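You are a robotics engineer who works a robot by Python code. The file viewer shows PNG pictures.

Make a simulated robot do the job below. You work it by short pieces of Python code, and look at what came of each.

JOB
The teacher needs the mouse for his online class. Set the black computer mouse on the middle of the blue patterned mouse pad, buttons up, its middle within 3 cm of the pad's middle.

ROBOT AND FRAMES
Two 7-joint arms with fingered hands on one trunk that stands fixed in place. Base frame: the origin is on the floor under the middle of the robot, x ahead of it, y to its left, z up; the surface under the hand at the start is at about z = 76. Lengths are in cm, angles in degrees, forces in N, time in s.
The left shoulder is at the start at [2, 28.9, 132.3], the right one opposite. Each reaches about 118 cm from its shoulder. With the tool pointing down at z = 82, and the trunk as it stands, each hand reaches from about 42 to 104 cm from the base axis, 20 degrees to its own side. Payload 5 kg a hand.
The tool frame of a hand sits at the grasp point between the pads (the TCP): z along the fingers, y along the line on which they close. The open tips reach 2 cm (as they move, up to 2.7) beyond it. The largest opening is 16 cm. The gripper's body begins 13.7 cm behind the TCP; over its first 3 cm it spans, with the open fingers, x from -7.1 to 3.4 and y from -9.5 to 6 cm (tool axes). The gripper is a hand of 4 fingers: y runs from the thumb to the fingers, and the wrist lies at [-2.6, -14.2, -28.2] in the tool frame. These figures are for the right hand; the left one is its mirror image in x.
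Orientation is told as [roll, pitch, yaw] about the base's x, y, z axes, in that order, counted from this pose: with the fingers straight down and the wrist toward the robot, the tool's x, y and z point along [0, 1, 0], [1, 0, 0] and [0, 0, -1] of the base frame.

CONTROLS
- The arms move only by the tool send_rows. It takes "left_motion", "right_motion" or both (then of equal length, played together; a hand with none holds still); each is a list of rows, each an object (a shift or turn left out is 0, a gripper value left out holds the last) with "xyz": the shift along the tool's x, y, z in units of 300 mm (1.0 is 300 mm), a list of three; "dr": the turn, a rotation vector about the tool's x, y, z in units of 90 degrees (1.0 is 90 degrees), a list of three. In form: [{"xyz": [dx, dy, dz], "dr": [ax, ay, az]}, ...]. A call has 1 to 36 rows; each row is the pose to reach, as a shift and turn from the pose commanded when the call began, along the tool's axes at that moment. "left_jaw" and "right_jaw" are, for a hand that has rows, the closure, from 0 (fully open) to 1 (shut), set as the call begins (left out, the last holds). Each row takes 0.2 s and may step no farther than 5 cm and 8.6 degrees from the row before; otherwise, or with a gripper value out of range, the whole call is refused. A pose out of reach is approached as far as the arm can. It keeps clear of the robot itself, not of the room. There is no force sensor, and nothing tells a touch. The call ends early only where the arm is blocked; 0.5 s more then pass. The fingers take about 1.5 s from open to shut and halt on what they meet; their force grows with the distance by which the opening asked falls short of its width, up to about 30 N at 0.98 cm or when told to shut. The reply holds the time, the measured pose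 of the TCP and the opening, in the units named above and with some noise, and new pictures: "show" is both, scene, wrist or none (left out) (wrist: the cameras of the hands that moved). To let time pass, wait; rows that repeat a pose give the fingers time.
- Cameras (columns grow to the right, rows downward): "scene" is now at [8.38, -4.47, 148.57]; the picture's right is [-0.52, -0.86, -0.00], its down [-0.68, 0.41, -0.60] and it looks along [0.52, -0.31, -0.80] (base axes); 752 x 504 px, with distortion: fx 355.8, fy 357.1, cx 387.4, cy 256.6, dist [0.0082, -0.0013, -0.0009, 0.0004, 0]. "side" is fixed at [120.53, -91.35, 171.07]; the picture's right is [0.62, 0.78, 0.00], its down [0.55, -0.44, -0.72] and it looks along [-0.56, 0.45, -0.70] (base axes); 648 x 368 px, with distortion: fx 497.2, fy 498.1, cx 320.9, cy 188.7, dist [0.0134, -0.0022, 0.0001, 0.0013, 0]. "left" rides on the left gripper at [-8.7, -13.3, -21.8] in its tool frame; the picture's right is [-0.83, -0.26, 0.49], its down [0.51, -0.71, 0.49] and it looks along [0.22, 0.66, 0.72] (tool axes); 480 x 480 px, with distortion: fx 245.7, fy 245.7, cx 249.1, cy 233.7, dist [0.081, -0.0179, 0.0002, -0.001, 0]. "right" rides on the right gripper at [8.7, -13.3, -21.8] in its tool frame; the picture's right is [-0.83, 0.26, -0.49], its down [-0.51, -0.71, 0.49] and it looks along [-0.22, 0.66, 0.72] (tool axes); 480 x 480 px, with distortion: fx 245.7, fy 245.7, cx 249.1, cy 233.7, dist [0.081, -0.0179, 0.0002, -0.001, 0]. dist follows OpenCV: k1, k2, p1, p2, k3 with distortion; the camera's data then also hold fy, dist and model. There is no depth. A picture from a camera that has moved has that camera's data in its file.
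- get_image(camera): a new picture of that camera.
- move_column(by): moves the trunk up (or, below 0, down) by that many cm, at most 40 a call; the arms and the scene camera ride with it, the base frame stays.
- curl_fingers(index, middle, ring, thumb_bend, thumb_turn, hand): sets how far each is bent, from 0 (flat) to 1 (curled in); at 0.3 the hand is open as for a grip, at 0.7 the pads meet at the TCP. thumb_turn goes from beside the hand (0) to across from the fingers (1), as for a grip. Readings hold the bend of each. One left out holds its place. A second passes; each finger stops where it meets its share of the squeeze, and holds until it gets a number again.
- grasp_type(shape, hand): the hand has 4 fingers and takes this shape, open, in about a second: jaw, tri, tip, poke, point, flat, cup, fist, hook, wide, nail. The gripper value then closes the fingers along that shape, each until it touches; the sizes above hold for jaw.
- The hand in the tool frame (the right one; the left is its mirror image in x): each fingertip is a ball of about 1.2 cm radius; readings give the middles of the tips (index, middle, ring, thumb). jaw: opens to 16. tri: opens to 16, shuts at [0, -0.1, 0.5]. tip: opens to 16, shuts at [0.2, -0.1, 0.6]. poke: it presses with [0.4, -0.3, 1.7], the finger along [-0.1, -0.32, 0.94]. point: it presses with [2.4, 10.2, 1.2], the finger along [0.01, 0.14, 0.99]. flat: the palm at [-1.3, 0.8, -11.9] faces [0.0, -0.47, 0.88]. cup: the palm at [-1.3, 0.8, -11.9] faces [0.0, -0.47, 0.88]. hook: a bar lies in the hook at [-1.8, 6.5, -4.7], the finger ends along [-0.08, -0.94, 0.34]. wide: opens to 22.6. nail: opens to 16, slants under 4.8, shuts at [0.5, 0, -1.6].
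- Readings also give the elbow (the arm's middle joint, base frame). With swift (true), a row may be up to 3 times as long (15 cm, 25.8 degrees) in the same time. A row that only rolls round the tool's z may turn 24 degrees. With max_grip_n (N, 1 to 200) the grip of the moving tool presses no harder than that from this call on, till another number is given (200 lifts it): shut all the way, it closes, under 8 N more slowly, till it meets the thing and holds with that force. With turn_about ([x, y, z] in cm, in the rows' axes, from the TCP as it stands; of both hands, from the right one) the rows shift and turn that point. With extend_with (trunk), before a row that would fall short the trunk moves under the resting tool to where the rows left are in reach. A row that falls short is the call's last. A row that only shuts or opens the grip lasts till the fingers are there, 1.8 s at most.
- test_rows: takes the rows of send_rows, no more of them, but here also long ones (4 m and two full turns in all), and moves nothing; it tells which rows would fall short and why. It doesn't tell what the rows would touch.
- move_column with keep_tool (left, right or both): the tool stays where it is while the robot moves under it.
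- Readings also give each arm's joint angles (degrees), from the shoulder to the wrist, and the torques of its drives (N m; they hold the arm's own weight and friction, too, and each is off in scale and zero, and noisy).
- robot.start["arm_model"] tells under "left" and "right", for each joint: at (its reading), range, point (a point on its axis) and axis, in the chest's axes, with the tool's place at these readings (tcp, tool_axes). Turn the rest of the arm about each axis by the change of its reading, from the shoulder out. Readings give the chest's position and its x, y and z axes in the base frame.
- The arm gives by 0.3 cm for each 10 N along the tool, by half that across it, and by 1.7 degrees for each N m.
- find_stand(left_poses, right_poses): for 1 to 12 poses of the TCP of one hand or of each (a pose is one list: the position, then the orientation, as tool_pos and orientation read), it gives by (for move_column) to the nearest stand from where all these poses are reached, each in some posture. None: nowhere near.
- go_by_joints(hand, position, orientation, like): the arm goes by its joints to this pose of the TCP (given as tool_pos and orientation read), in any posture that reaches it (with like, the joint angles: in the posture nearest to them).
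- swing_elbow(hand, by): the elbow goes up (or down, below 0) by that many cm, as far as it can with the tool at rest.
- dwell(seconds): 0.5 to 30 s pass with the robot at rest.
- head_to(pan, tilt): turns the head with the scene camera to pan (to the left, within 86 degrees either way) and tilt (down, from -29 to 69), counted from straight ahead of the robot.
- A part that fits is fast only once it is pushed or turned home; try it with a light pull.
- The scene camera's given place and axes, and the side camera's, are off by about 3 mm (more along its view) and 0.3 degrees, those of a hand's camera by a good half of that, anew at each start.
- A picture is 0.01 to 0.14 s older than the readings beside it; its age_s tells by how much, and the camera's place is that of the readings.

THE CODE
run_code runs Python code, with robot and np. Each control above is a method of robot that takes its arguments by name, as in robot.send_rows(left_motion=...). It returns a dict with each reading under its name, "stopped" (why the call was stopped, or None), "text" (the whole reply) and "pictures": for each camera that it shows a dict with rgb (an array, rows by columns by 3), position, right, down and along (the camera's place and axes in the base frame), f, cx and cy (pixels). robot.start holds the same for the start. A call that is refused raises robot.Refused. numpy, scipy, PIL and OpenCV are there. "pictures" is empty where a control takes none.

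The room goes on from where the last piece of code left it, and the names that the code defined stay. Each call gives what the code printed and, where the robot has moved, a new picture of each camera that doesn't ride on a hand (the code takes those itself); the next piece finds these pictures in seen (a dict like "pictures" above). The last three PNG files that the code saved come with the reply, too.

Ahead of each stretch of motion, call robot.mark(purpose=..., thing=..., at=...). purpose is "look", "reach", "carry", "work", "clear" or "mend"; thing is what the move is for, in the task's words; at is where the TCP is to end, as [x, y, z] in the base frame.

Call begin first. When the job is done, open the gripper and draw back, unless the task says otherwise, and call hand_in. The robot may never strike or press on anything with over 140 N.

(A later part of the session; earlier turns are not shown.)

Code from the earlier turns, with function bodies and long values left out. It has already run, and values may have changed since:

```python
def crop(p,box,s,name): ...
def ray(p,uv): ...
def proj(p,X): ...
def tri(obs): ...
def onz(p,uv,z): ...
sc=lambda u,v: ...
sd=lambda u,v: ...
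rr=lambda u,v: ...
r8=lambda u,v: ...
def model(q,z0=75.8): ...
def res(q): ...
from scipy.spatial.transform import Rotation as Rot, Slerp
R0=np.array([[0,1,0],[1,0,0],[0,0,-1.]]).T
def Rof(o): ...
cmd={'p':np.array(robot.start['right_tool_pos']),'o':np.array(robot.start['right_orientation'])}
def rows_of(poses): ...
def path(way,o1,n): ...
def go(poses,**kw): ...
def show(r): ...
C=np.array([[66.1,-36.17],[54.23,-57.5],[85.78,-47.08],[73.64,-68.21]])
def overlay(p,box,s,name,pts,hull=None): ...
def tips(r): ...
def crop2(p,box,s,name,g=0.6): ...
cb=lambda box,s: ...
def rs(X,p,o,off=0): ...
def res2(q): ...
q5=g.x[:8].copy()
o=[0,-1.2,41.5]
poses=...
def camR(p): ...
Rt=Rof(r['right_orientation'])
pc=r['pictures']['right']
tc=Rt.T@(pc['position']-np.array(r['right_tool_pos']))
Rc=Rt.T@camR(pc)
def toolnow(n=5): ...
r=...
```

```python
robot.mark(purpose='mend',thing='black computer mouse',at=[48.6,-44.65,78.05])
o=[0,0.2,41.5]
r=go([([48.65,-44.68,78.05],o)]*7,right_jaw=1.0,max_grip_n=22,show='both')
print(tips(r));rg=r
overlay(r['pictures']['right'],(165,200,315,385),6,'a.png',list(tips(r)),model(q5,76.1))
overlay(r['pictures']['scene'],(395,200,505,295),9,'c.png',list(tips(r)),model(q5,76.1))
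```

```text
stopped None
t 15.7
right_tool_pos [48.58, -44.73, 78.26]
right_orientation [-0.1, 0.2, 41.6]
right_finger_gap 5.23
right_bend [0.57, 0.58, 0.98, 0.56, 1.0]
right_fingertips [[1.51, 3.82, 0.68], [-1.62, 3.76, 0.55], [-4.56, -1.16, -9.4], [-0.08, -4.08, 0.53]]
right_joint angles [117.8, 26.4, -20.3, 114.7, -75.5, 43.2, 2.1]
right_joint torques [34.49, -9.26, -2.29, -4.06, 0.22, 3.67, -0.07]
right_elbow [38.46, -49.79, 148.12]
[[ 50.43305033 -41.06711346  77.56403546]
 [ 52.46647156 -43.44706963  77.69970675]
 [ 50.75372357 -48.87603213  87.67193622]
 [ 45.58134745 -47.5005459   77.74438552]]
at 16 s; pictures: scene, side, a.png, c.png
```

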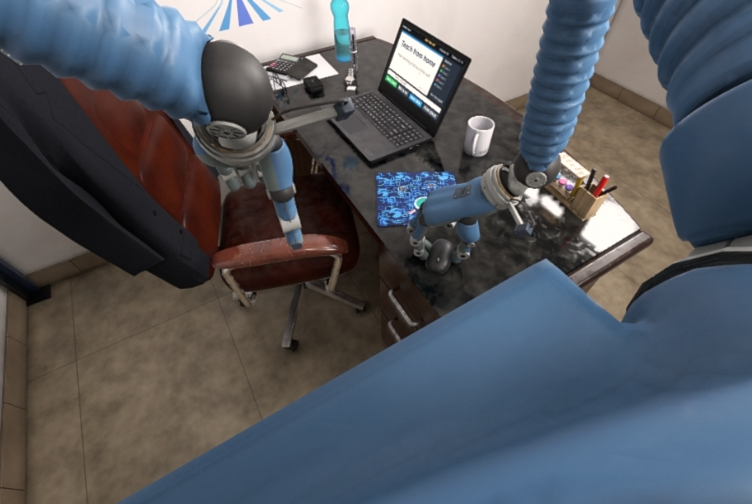

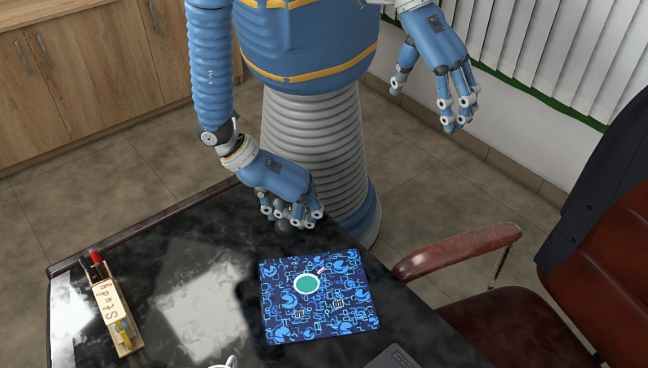

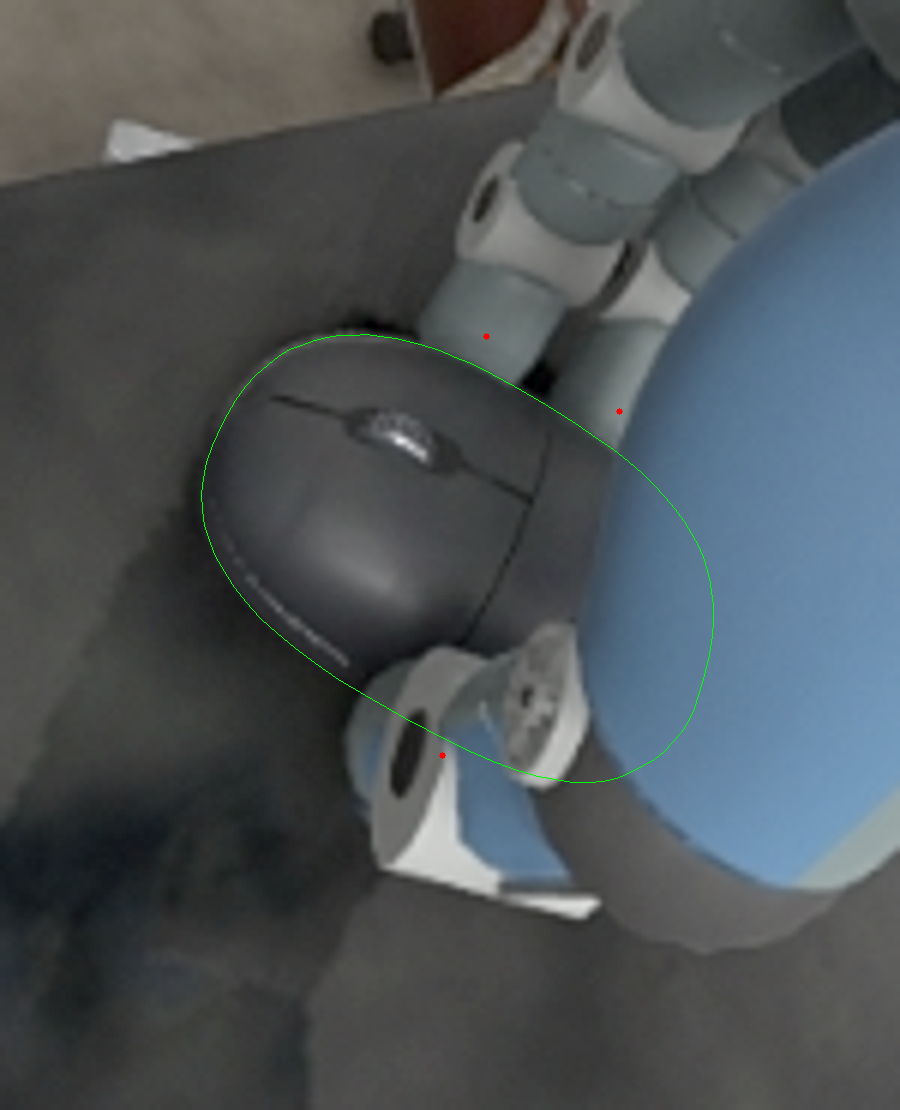

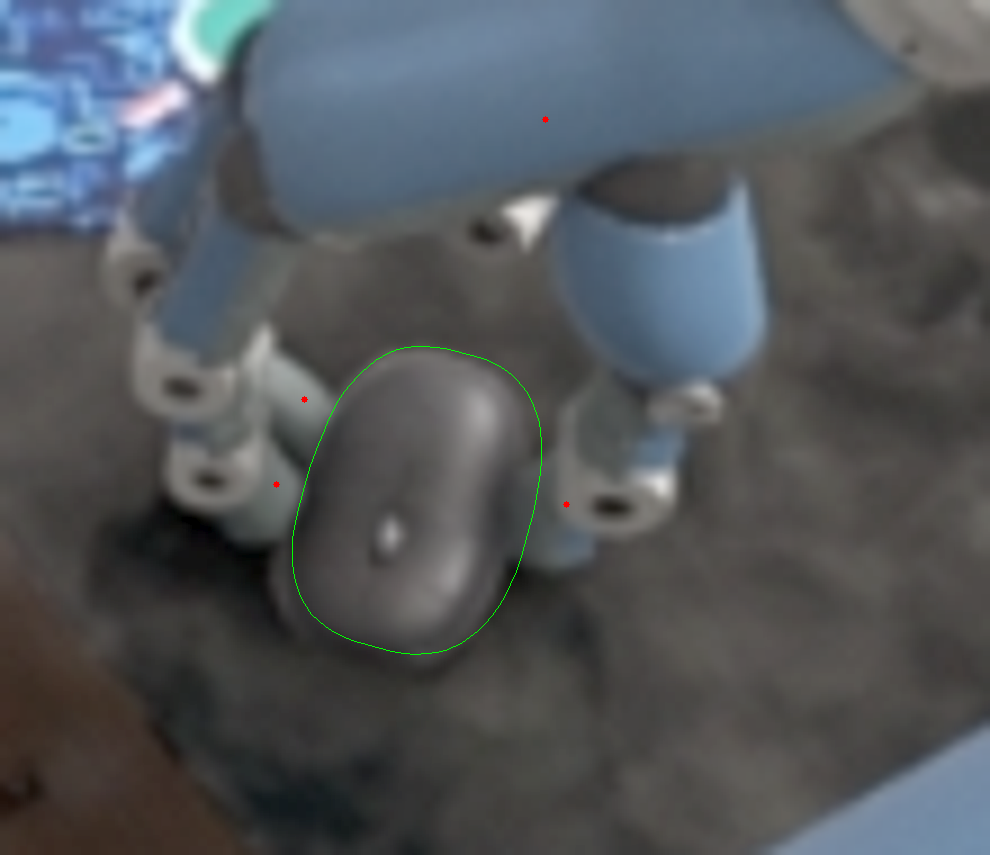

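```python
robot.mark(purpose='mend',thing='black computer mouse',at=[48.6,-44.7,78.0])
o=[0,1.1,41.5]
r=go([([48.65,-44.68,77.7],o)]*3,right_jaw=1.0,max_grip_n=2)
print(tips(r))
r=go([([48.65,-44.68,77.7],o)]*4,right_jaw=1.0,max_grip_n=25,show='both')
print(tips(r));rg=r
overlay(r['pictures']['right'],(165,200,315,385),6,'a.png',list(tips(r)),model(q5,76.1))
overlay(r['pictures']['scene'],(395,200,505,295),9,'c.png',list(tips(r)),model(q5,76.1))
```

```text
stopped None
t 16.9
right_tool_pos [48.74, -44.52, 78.12]
right_orientation [0.0, 0.7, 41.6]
right_finger_gap 5.5
right_bend [0.58, 0.58, 1.0, 0.56, 1.0]
right_fingertips [[1.52, 3.75, 0.62], [-1.49, 3.73, 0.63], [-4.48, -0.92, -9.78], [-0.04, -4.32, 0.39]]
right_joint angles [117.6, 25.9, -20.1, 114.5, -75.1, 42.7, 2.4]
right_joint torques [31.05, -8.29, -2.38, -4.94, 0.27, 2.51, -0.31]
right_elbow [38.65, -49.55, 147.84]
[[ 50.52920149 -40.89883835  77.45423252]
 [ 52.51257318 -43.16306925  77.4444776 ]
 [ 51.11581515 -48.40157457  87.91050976]
 [ 45.53274741 -47.42102247  77.78280655]]
stopped None
t 18.1
right_tool_pos [48.77, -44.52, 78.12]
right_orientation [-0.1, 0.5, 41.7]
right_finger_gap 5.19
right_bend [0.58, 0.58, 1.0, 0.57, 1.0]
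right_fingertips [[1.59, 3.8, 0.64], [-1.59, 3.55, 0.58], [-4.56, -0.68, -10.39], [0.05, -4.22, 0.52]]
right_joint angles [117.6, 26.0, -20.1, 114.5, -75.3, 42.8, 2.5]
right_joint torques [32.06, -7.74, -2.68, -3.61, -0.07, 2.51, -0.12]
right_elbow [38.49, -49.6, 148.17]
[[ 50.54595744 -40.80963341  77.44408954]
 [ 52.47509174 -43.34978175  77.51181873]
 [ 51.35143637 -48.30310315  88.52348099]
 [ 45.58326046 -47.29353016  77.63675931]]
at 18 s; pictures: scene, side, a.png, c.png
```

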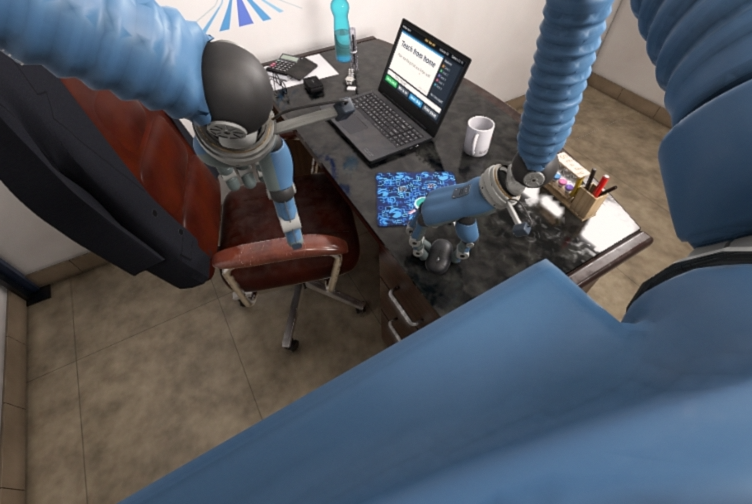

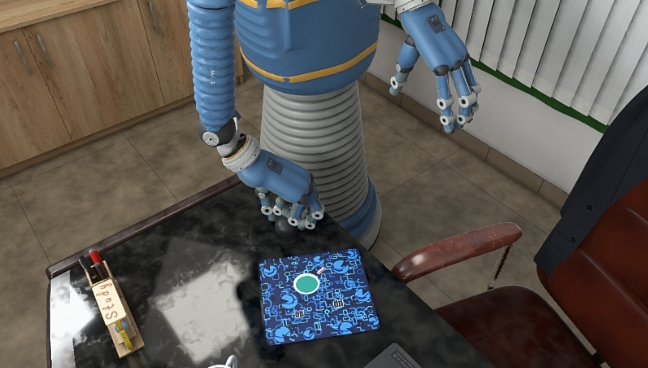

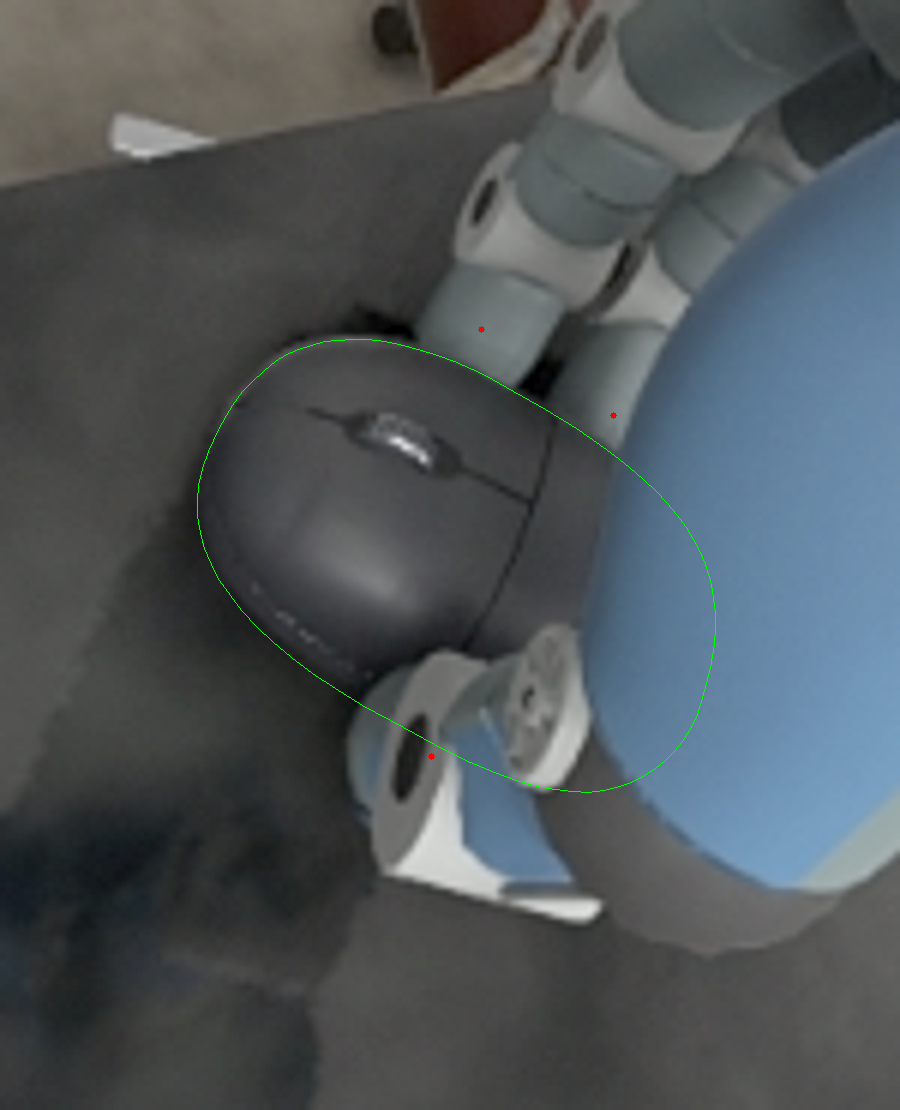

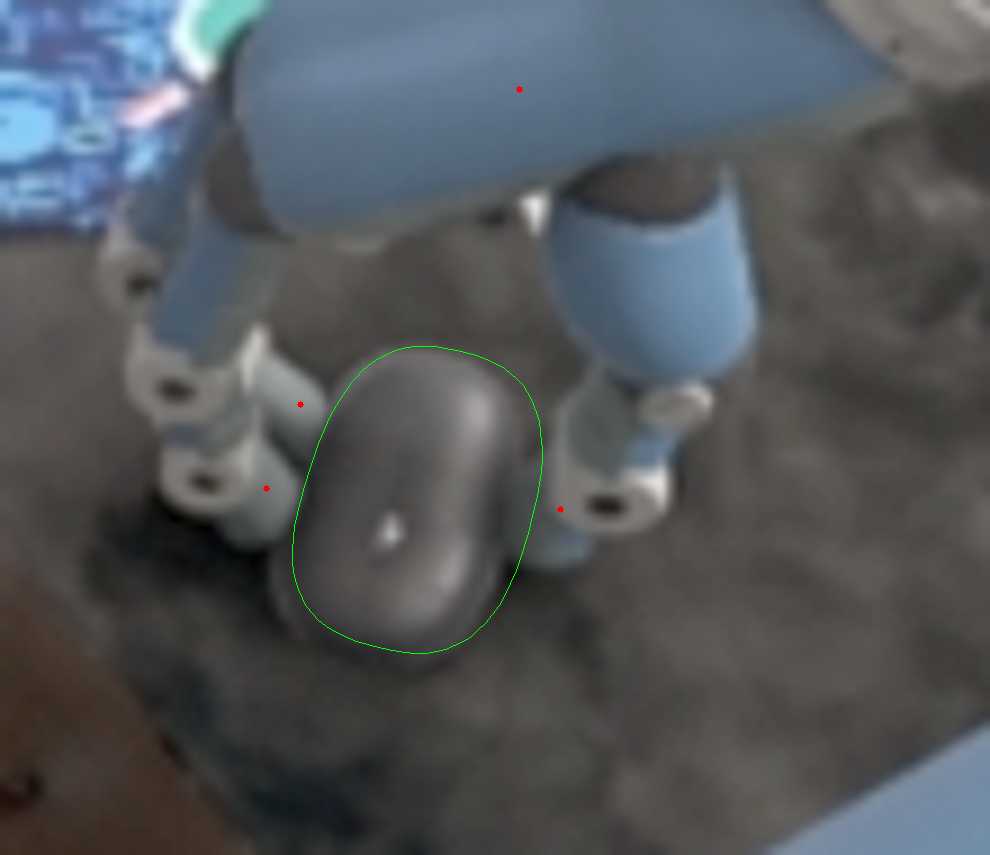

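```python
robot.mark(purpose='carry',thing='black computer mouse',at=[69.95,-52.2,78.5])
r=go([([48.65,-44.68,z],o) for z in (77.95,78.2,78.5,78.85,79.2)],show='both')
print(tips(r))
d=np.array(r['right_tool_pos'])-np.array(rg['right_tool_pos'])
overlay(r['pictures']['right'],(165,200,315,385),6,'a.png',list(tips(r)),model(q5,76.1)+d)
overlay(r['pictures']['scene'],(395,200,505,295),9,'c.png',list(tips(r)),model(q5,76.1)+d)
```

```text
stopped None
t 19.6
right_tool_pos [48.44, -44.64, 79.34]
right_orientation [-0.2, 1.0, 41.5]
right_finger_gap 5.13
right_bend [0.57, 0.58, 1.0, 0.57, 1.0]
right_fingertips [[1.59, 3.8, 0.64], [-1.59, 3.55, 0.58], [-4.56, -0.68, -10.39], [-0.06, -4.05, 0.49]]
right_joint angles [119.6, 25.3, -21.1, 116.1, -75.6, 42.4, 2.8]
right_joint torques [35.33, -9.38, -1.66, -4.68, 0.06, 3.84, 0.17]
right_elbow [38.03, -49.14, 149.28]
[[ 50.22508113 -40.94073345  78.62823294]
 [ 52.14578021 -43.48704883  78.70368512]
 [ 51.06430062 -48.35823069  89.75613685]
 [ 45.44167958 -47.37508462  78.92096927]]
at 20 s; pictures: scene, side, a.png, c.png
```

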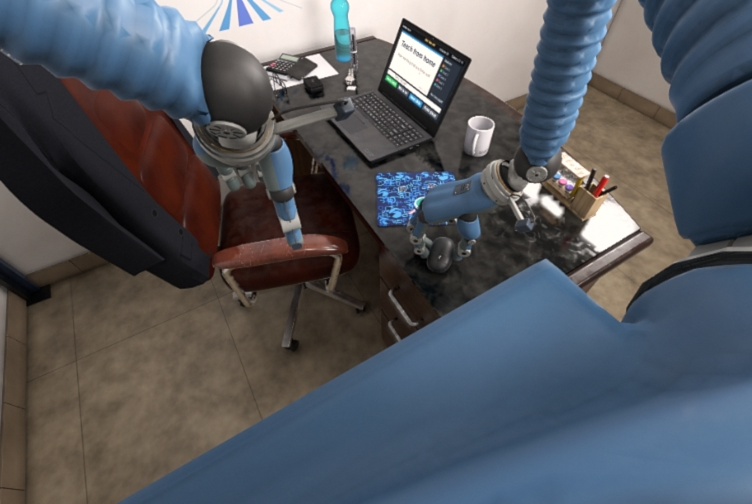

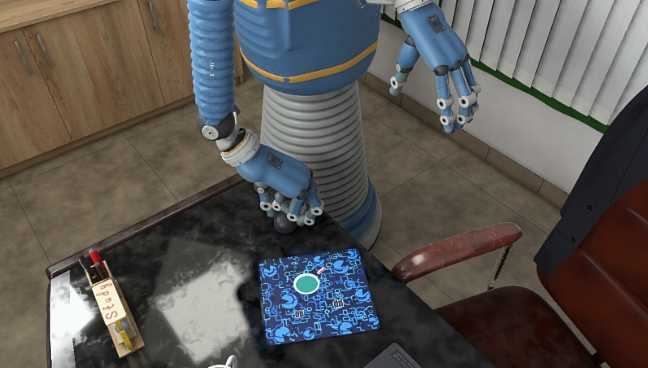

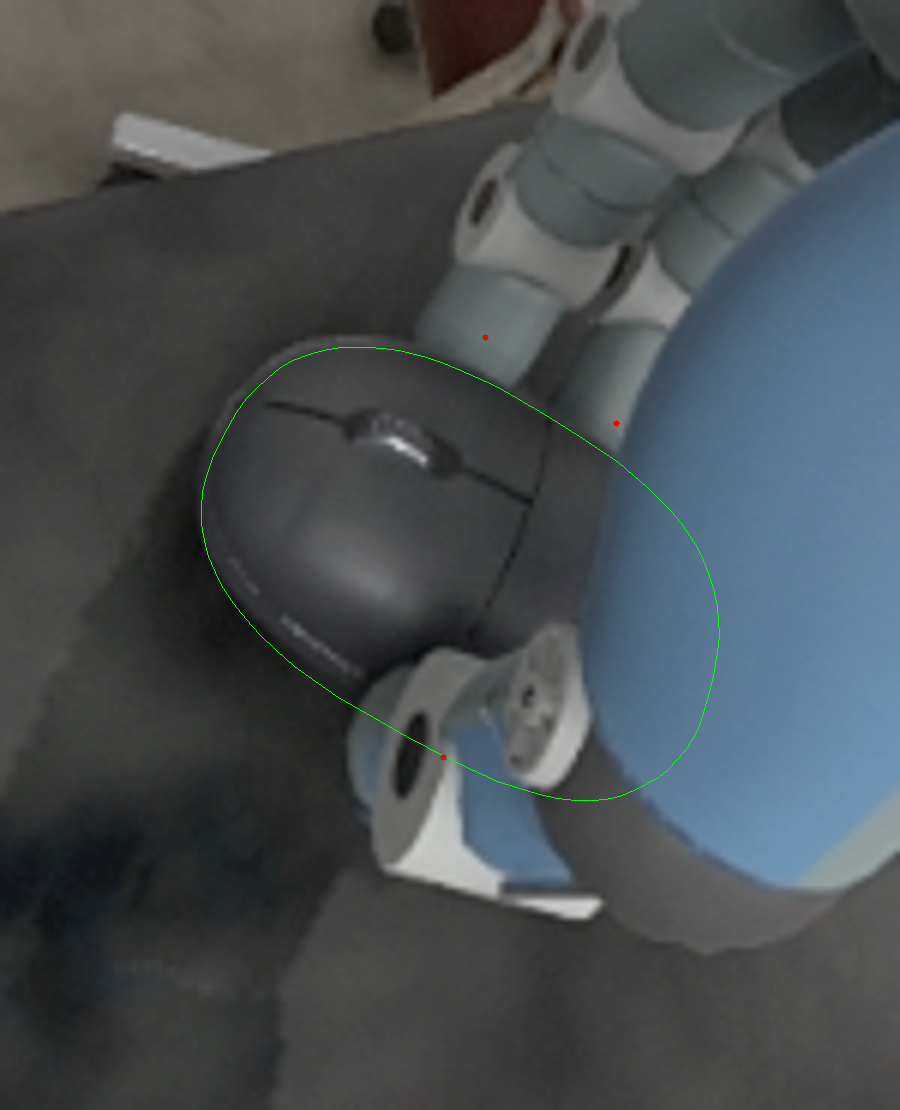

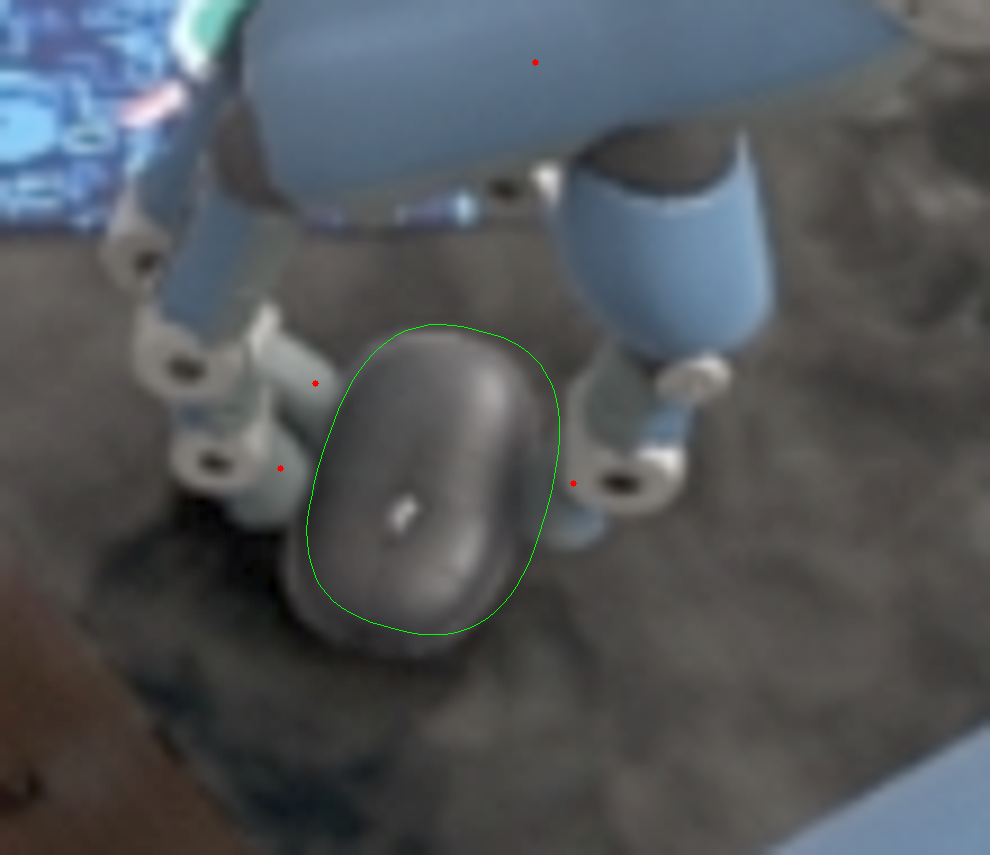

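```python
robot.mark(purpose='carry',thing='black computer mouse',at=[70.2,-52.15,78.4])
p0=cmd['p'].copy();p1=np.array([70.25,-52.15,78.3]);poses=[]
n=13
for i in range(1,n+1):
    t=i/n;u=3*t**2-2*t**3
    z=np.interp(t,[0,.15,.35,.7,.85,1],[79.2,79.9,80.5,80.5,80.1,79.4])
    poses.append(([*(p0[:2]+(p1[:2]-p0[:2])*u),z],o))
poses+=[([*p1[:2],z],o) for z in (78.9,78.55,78.3)]
r=go(poses,show='both')
print(tips(r))
d=np.array(r['right_tool_pos'])-np.array(rg['right_tool_pos'])
overlay(r['pictures']['right'],(120,160,360,420),4,'a.png',list(tips(r)),model(q5,76.1)+d)
overlay(r['pictures']['scene'],(365,150,485,240),8,'c.png',list(tips(r))+[[69.94,-52.24,76.2]],model(q5,76.1)+d)
```

```text
stopped None
t 23.2
right_tool_pos [70.17, -52.05, 78.49]
right_orientation [-0.2, 1.0, 41.5]
right_finger_gap 5.14
right_bend [0.58, 0.58, 1.0, 0.57, 1.0]
right_fingertips [[1.5, 3.71, 0.58], [-1.44, 3.57, 0.55], [-4.56, -0.68, -10.39], [-0.06, -4.05, 0.49]]
right_joint angles [105.9, 19.8, -20.7, 75.8, -98.2, 46.9, 46.8]
right_joint torques [45.57, -4.22, -3.84, -12.42, 1.98, 2.52, 0.05]
right_elbow [42.77, -44.97, 141.01]
[[ 71.94797041 -48.47691143  77.84010826]
 [ 73.79168054 -50.77103648  77.8828078 ]
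 [ 72.79430062 -55.76823069  88.90613685]
 [ 67.17167958 -54.78508462  78.07096927]]
at 23 s; pictures: scene, side, a.png, c.png
```

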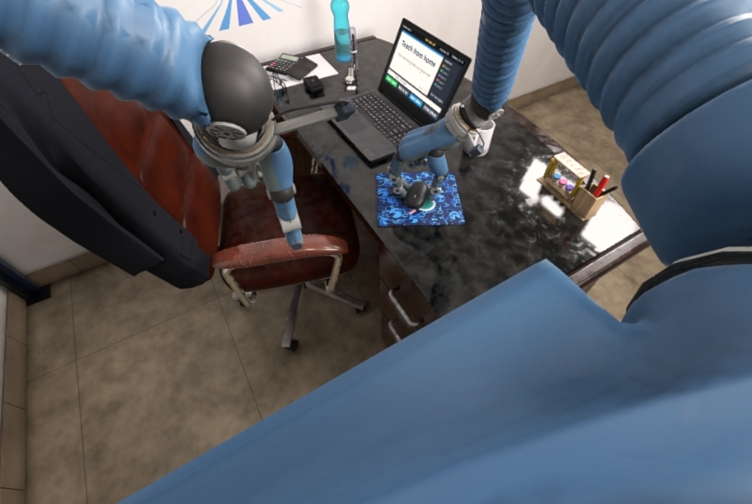

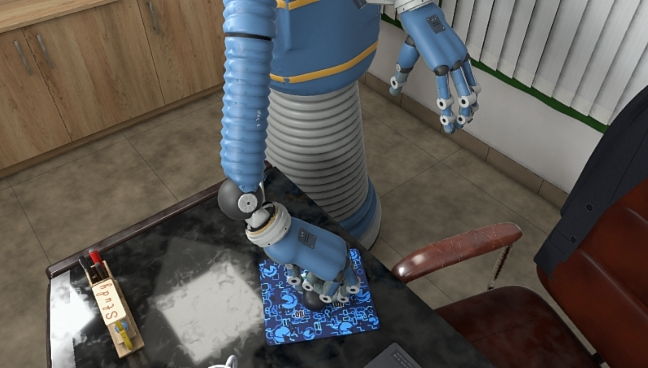

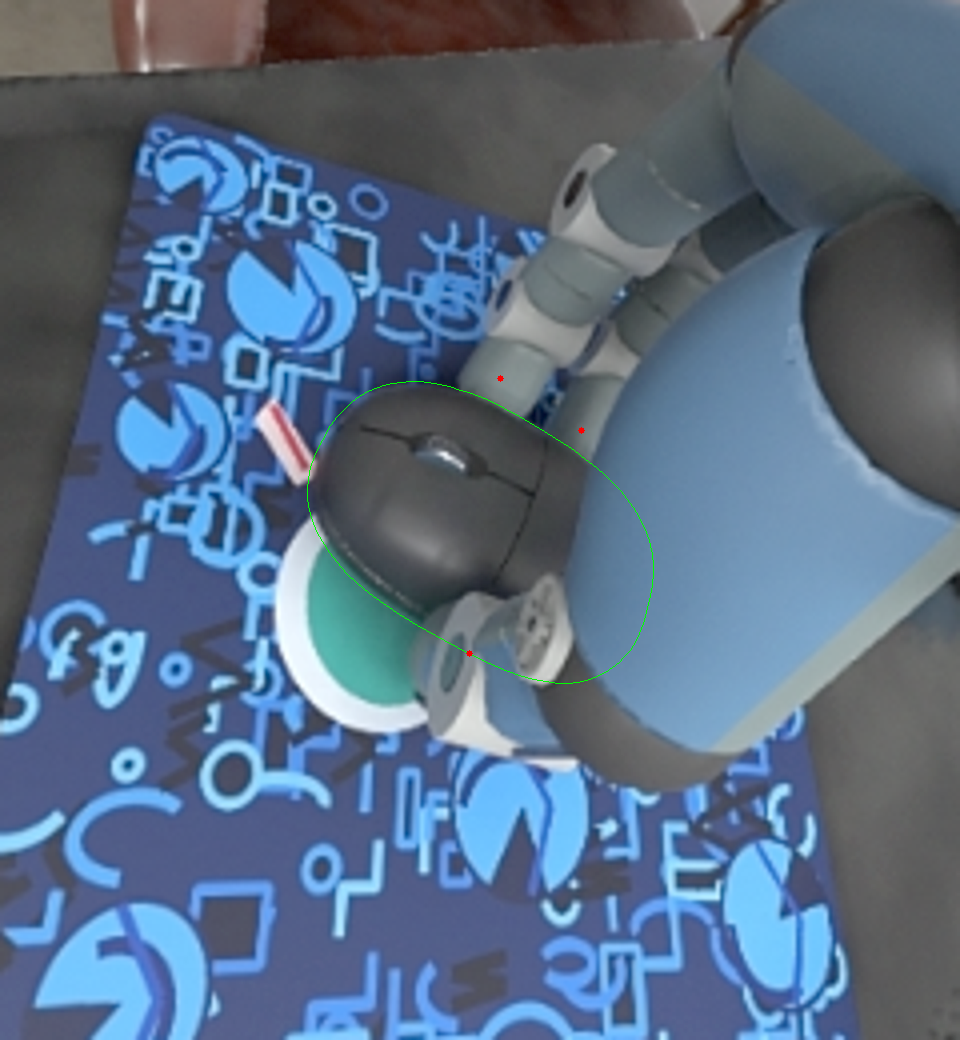

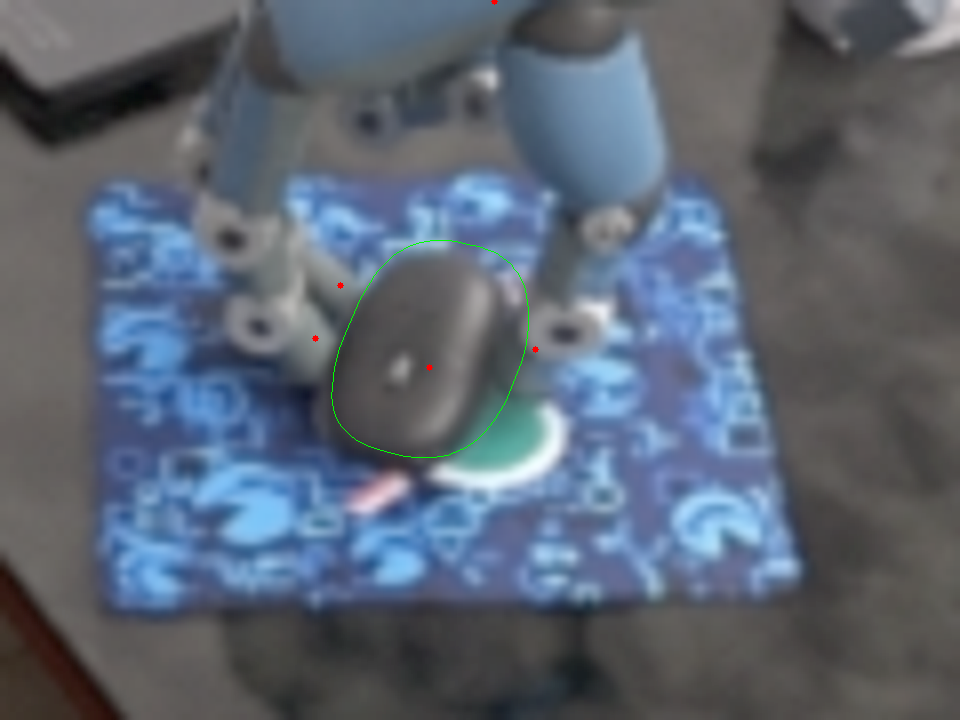

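```python
robot.mark(purpose='clear',thing='black computer mouse',at=[60,-56,95])
poses=[([70.25,-52.15,78.3],o),([70.25,-52.15,78.4],o),([70.25,-52.15,79.2],o),([70.25,-52.15,81],o),([70,-52.25,83.7],o),([68.8,-52.7,86.8],o),([66.6,-53.5,89.8],o),([63.8,-54.6,92.4],o),([61.3,-55.5,94.2],o),([60,-56,95],o)]
r=go(poses,right_jaw=0.0,show='both')
pe=r['pictures']['right'];crop(pe,(0,0,480,480),2,'a.png')
pS=robot.get_image(camera='scene')['pictures']['scene'];pD=robot.get_image(camera='side')['pictures']['side']
crop(pS,(350,150,510,300),6,'b.png');crop(pD,(230,180,400,360),6,'c.png')
```

```text
stopped None
t 30.5
right_tool_pos [59.83, -55.71, 95.03]
right_orientation [-0.5, 0.6, 41.5]
right_finger_gap 15.13
right_bend [0.3, 0.3, 0.95, 0.34, 0.97]
right_fingertips [[1.61, 9.04, 0.52], [-1.6, 9.32, 0.64], [-4.43, -1.16, -8.59], [0.05, -9.32, 0.34]]
right_joint angles [130.1, 19.5, -33.6, 98.4, -104.7, 51.5, 42.1]
right_joint torques [38.5, -15.01, -5.42, -13.04, 2.06, 2.98, 0.08]
right_elbow [35.7, -45.68, 156.92]
at 31 s; pictures: scene, side, a.png, b.png, c.png
```

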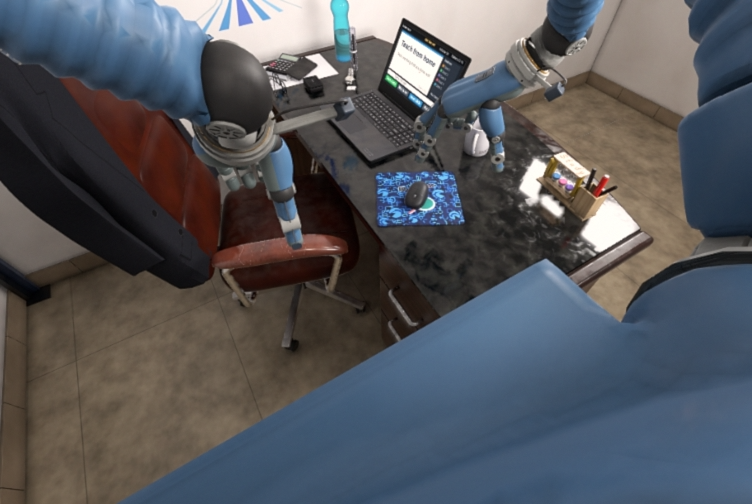

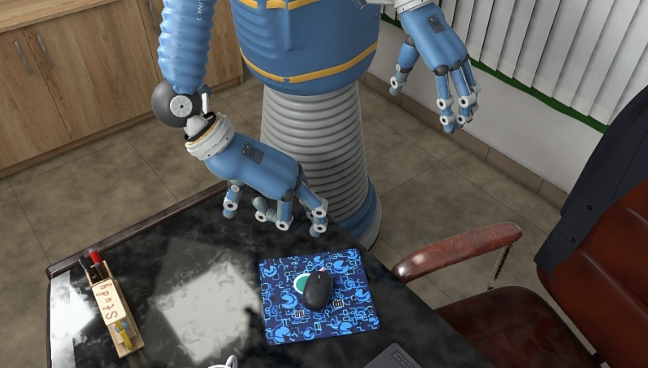

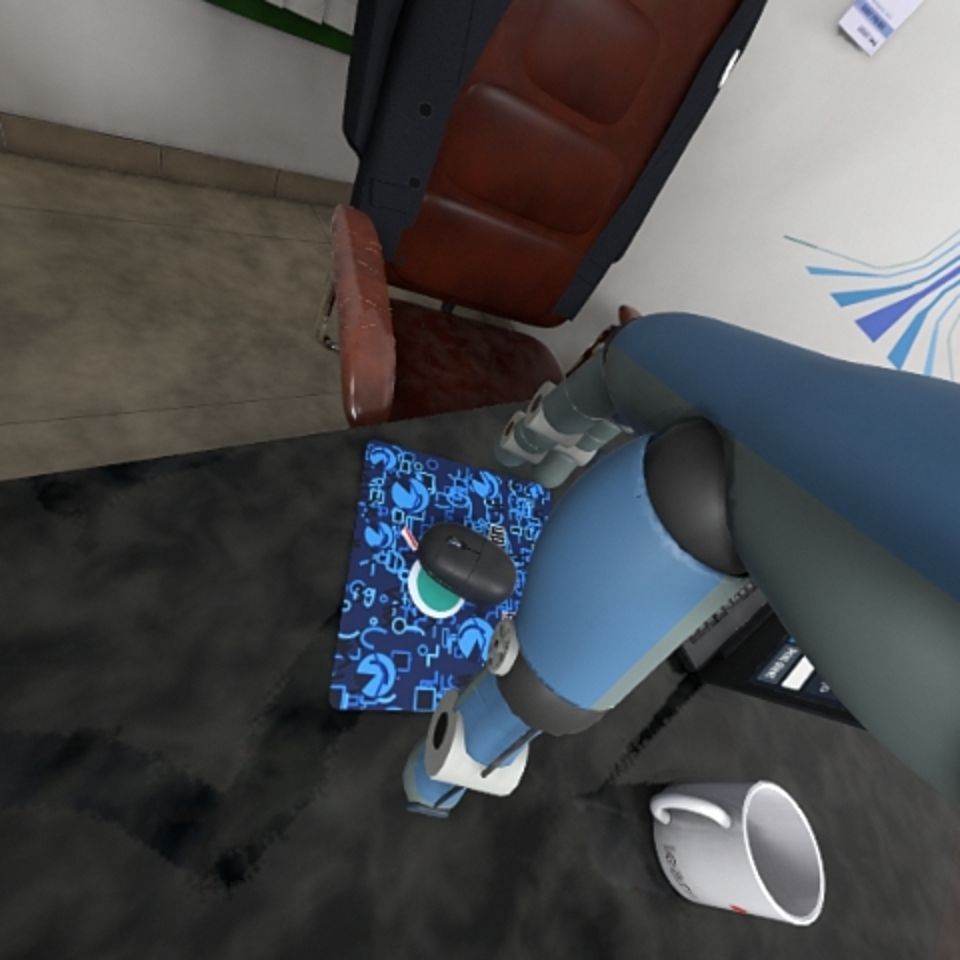

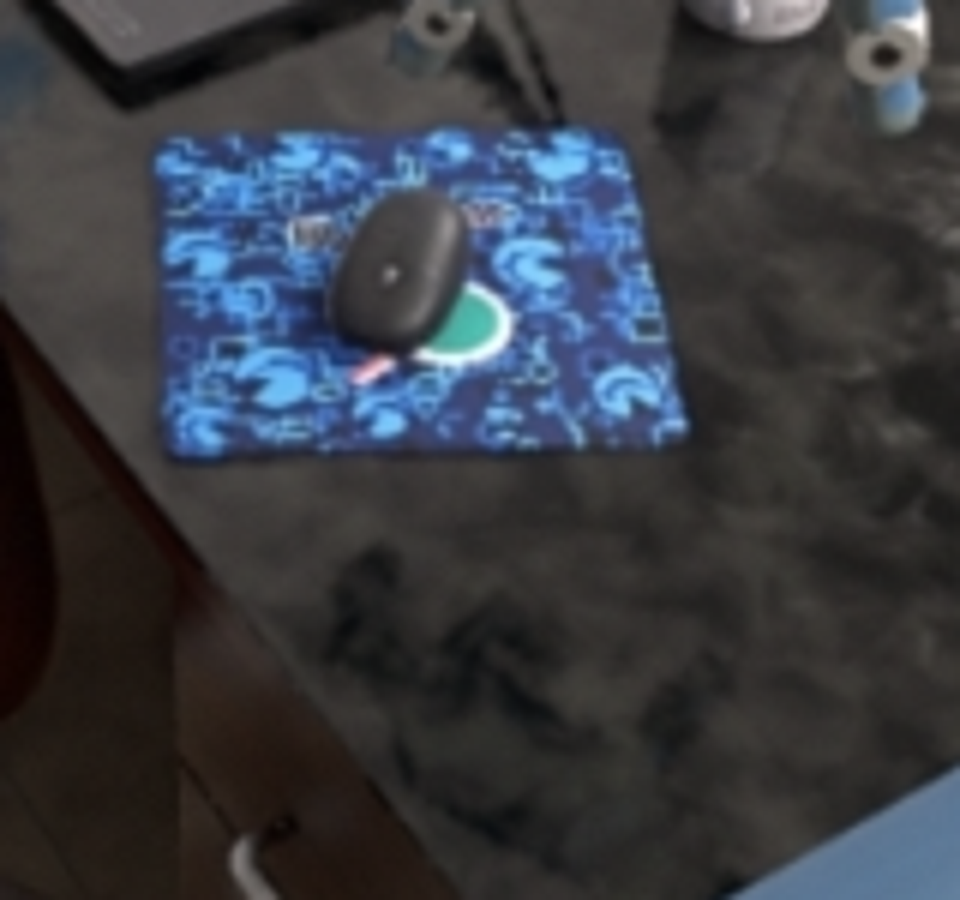

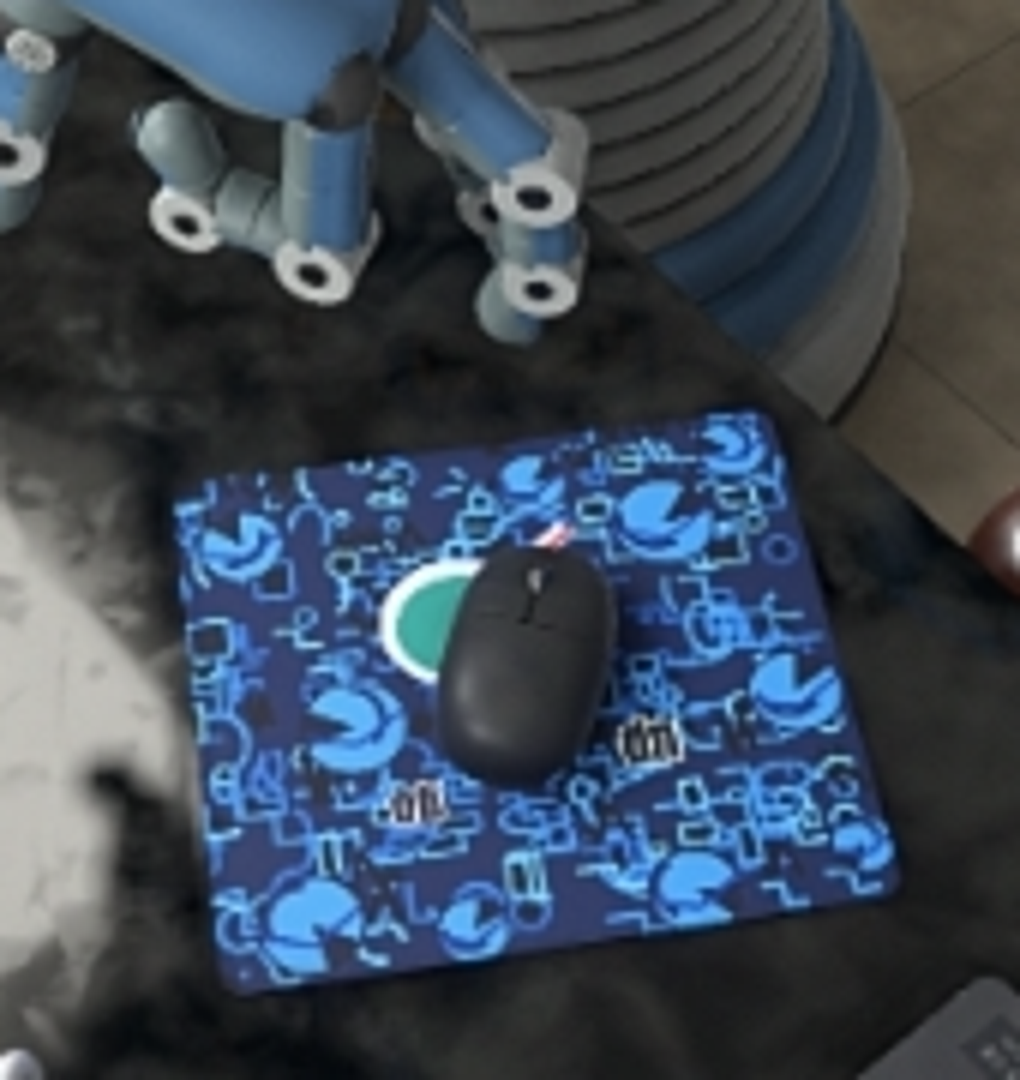

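```python
X,e=tri([(pS,sc(399,268)),(pD,sd(528,665)),(pe,rr(467,563))]);print(X,e,np.linalg.norm(X[:2]-C.mean(0)))
```

```text
[ 70.07970537 -51.78853458  76.69152811] [array([0.5, 0.1]), array([ 0.5, -0. ]), array([ 0.1, -0.2])] 0.4733322227781821
at 31 s; pictures: none, as the robot has not moved
```

Request:
hand_in()

```text
Handed in.
```

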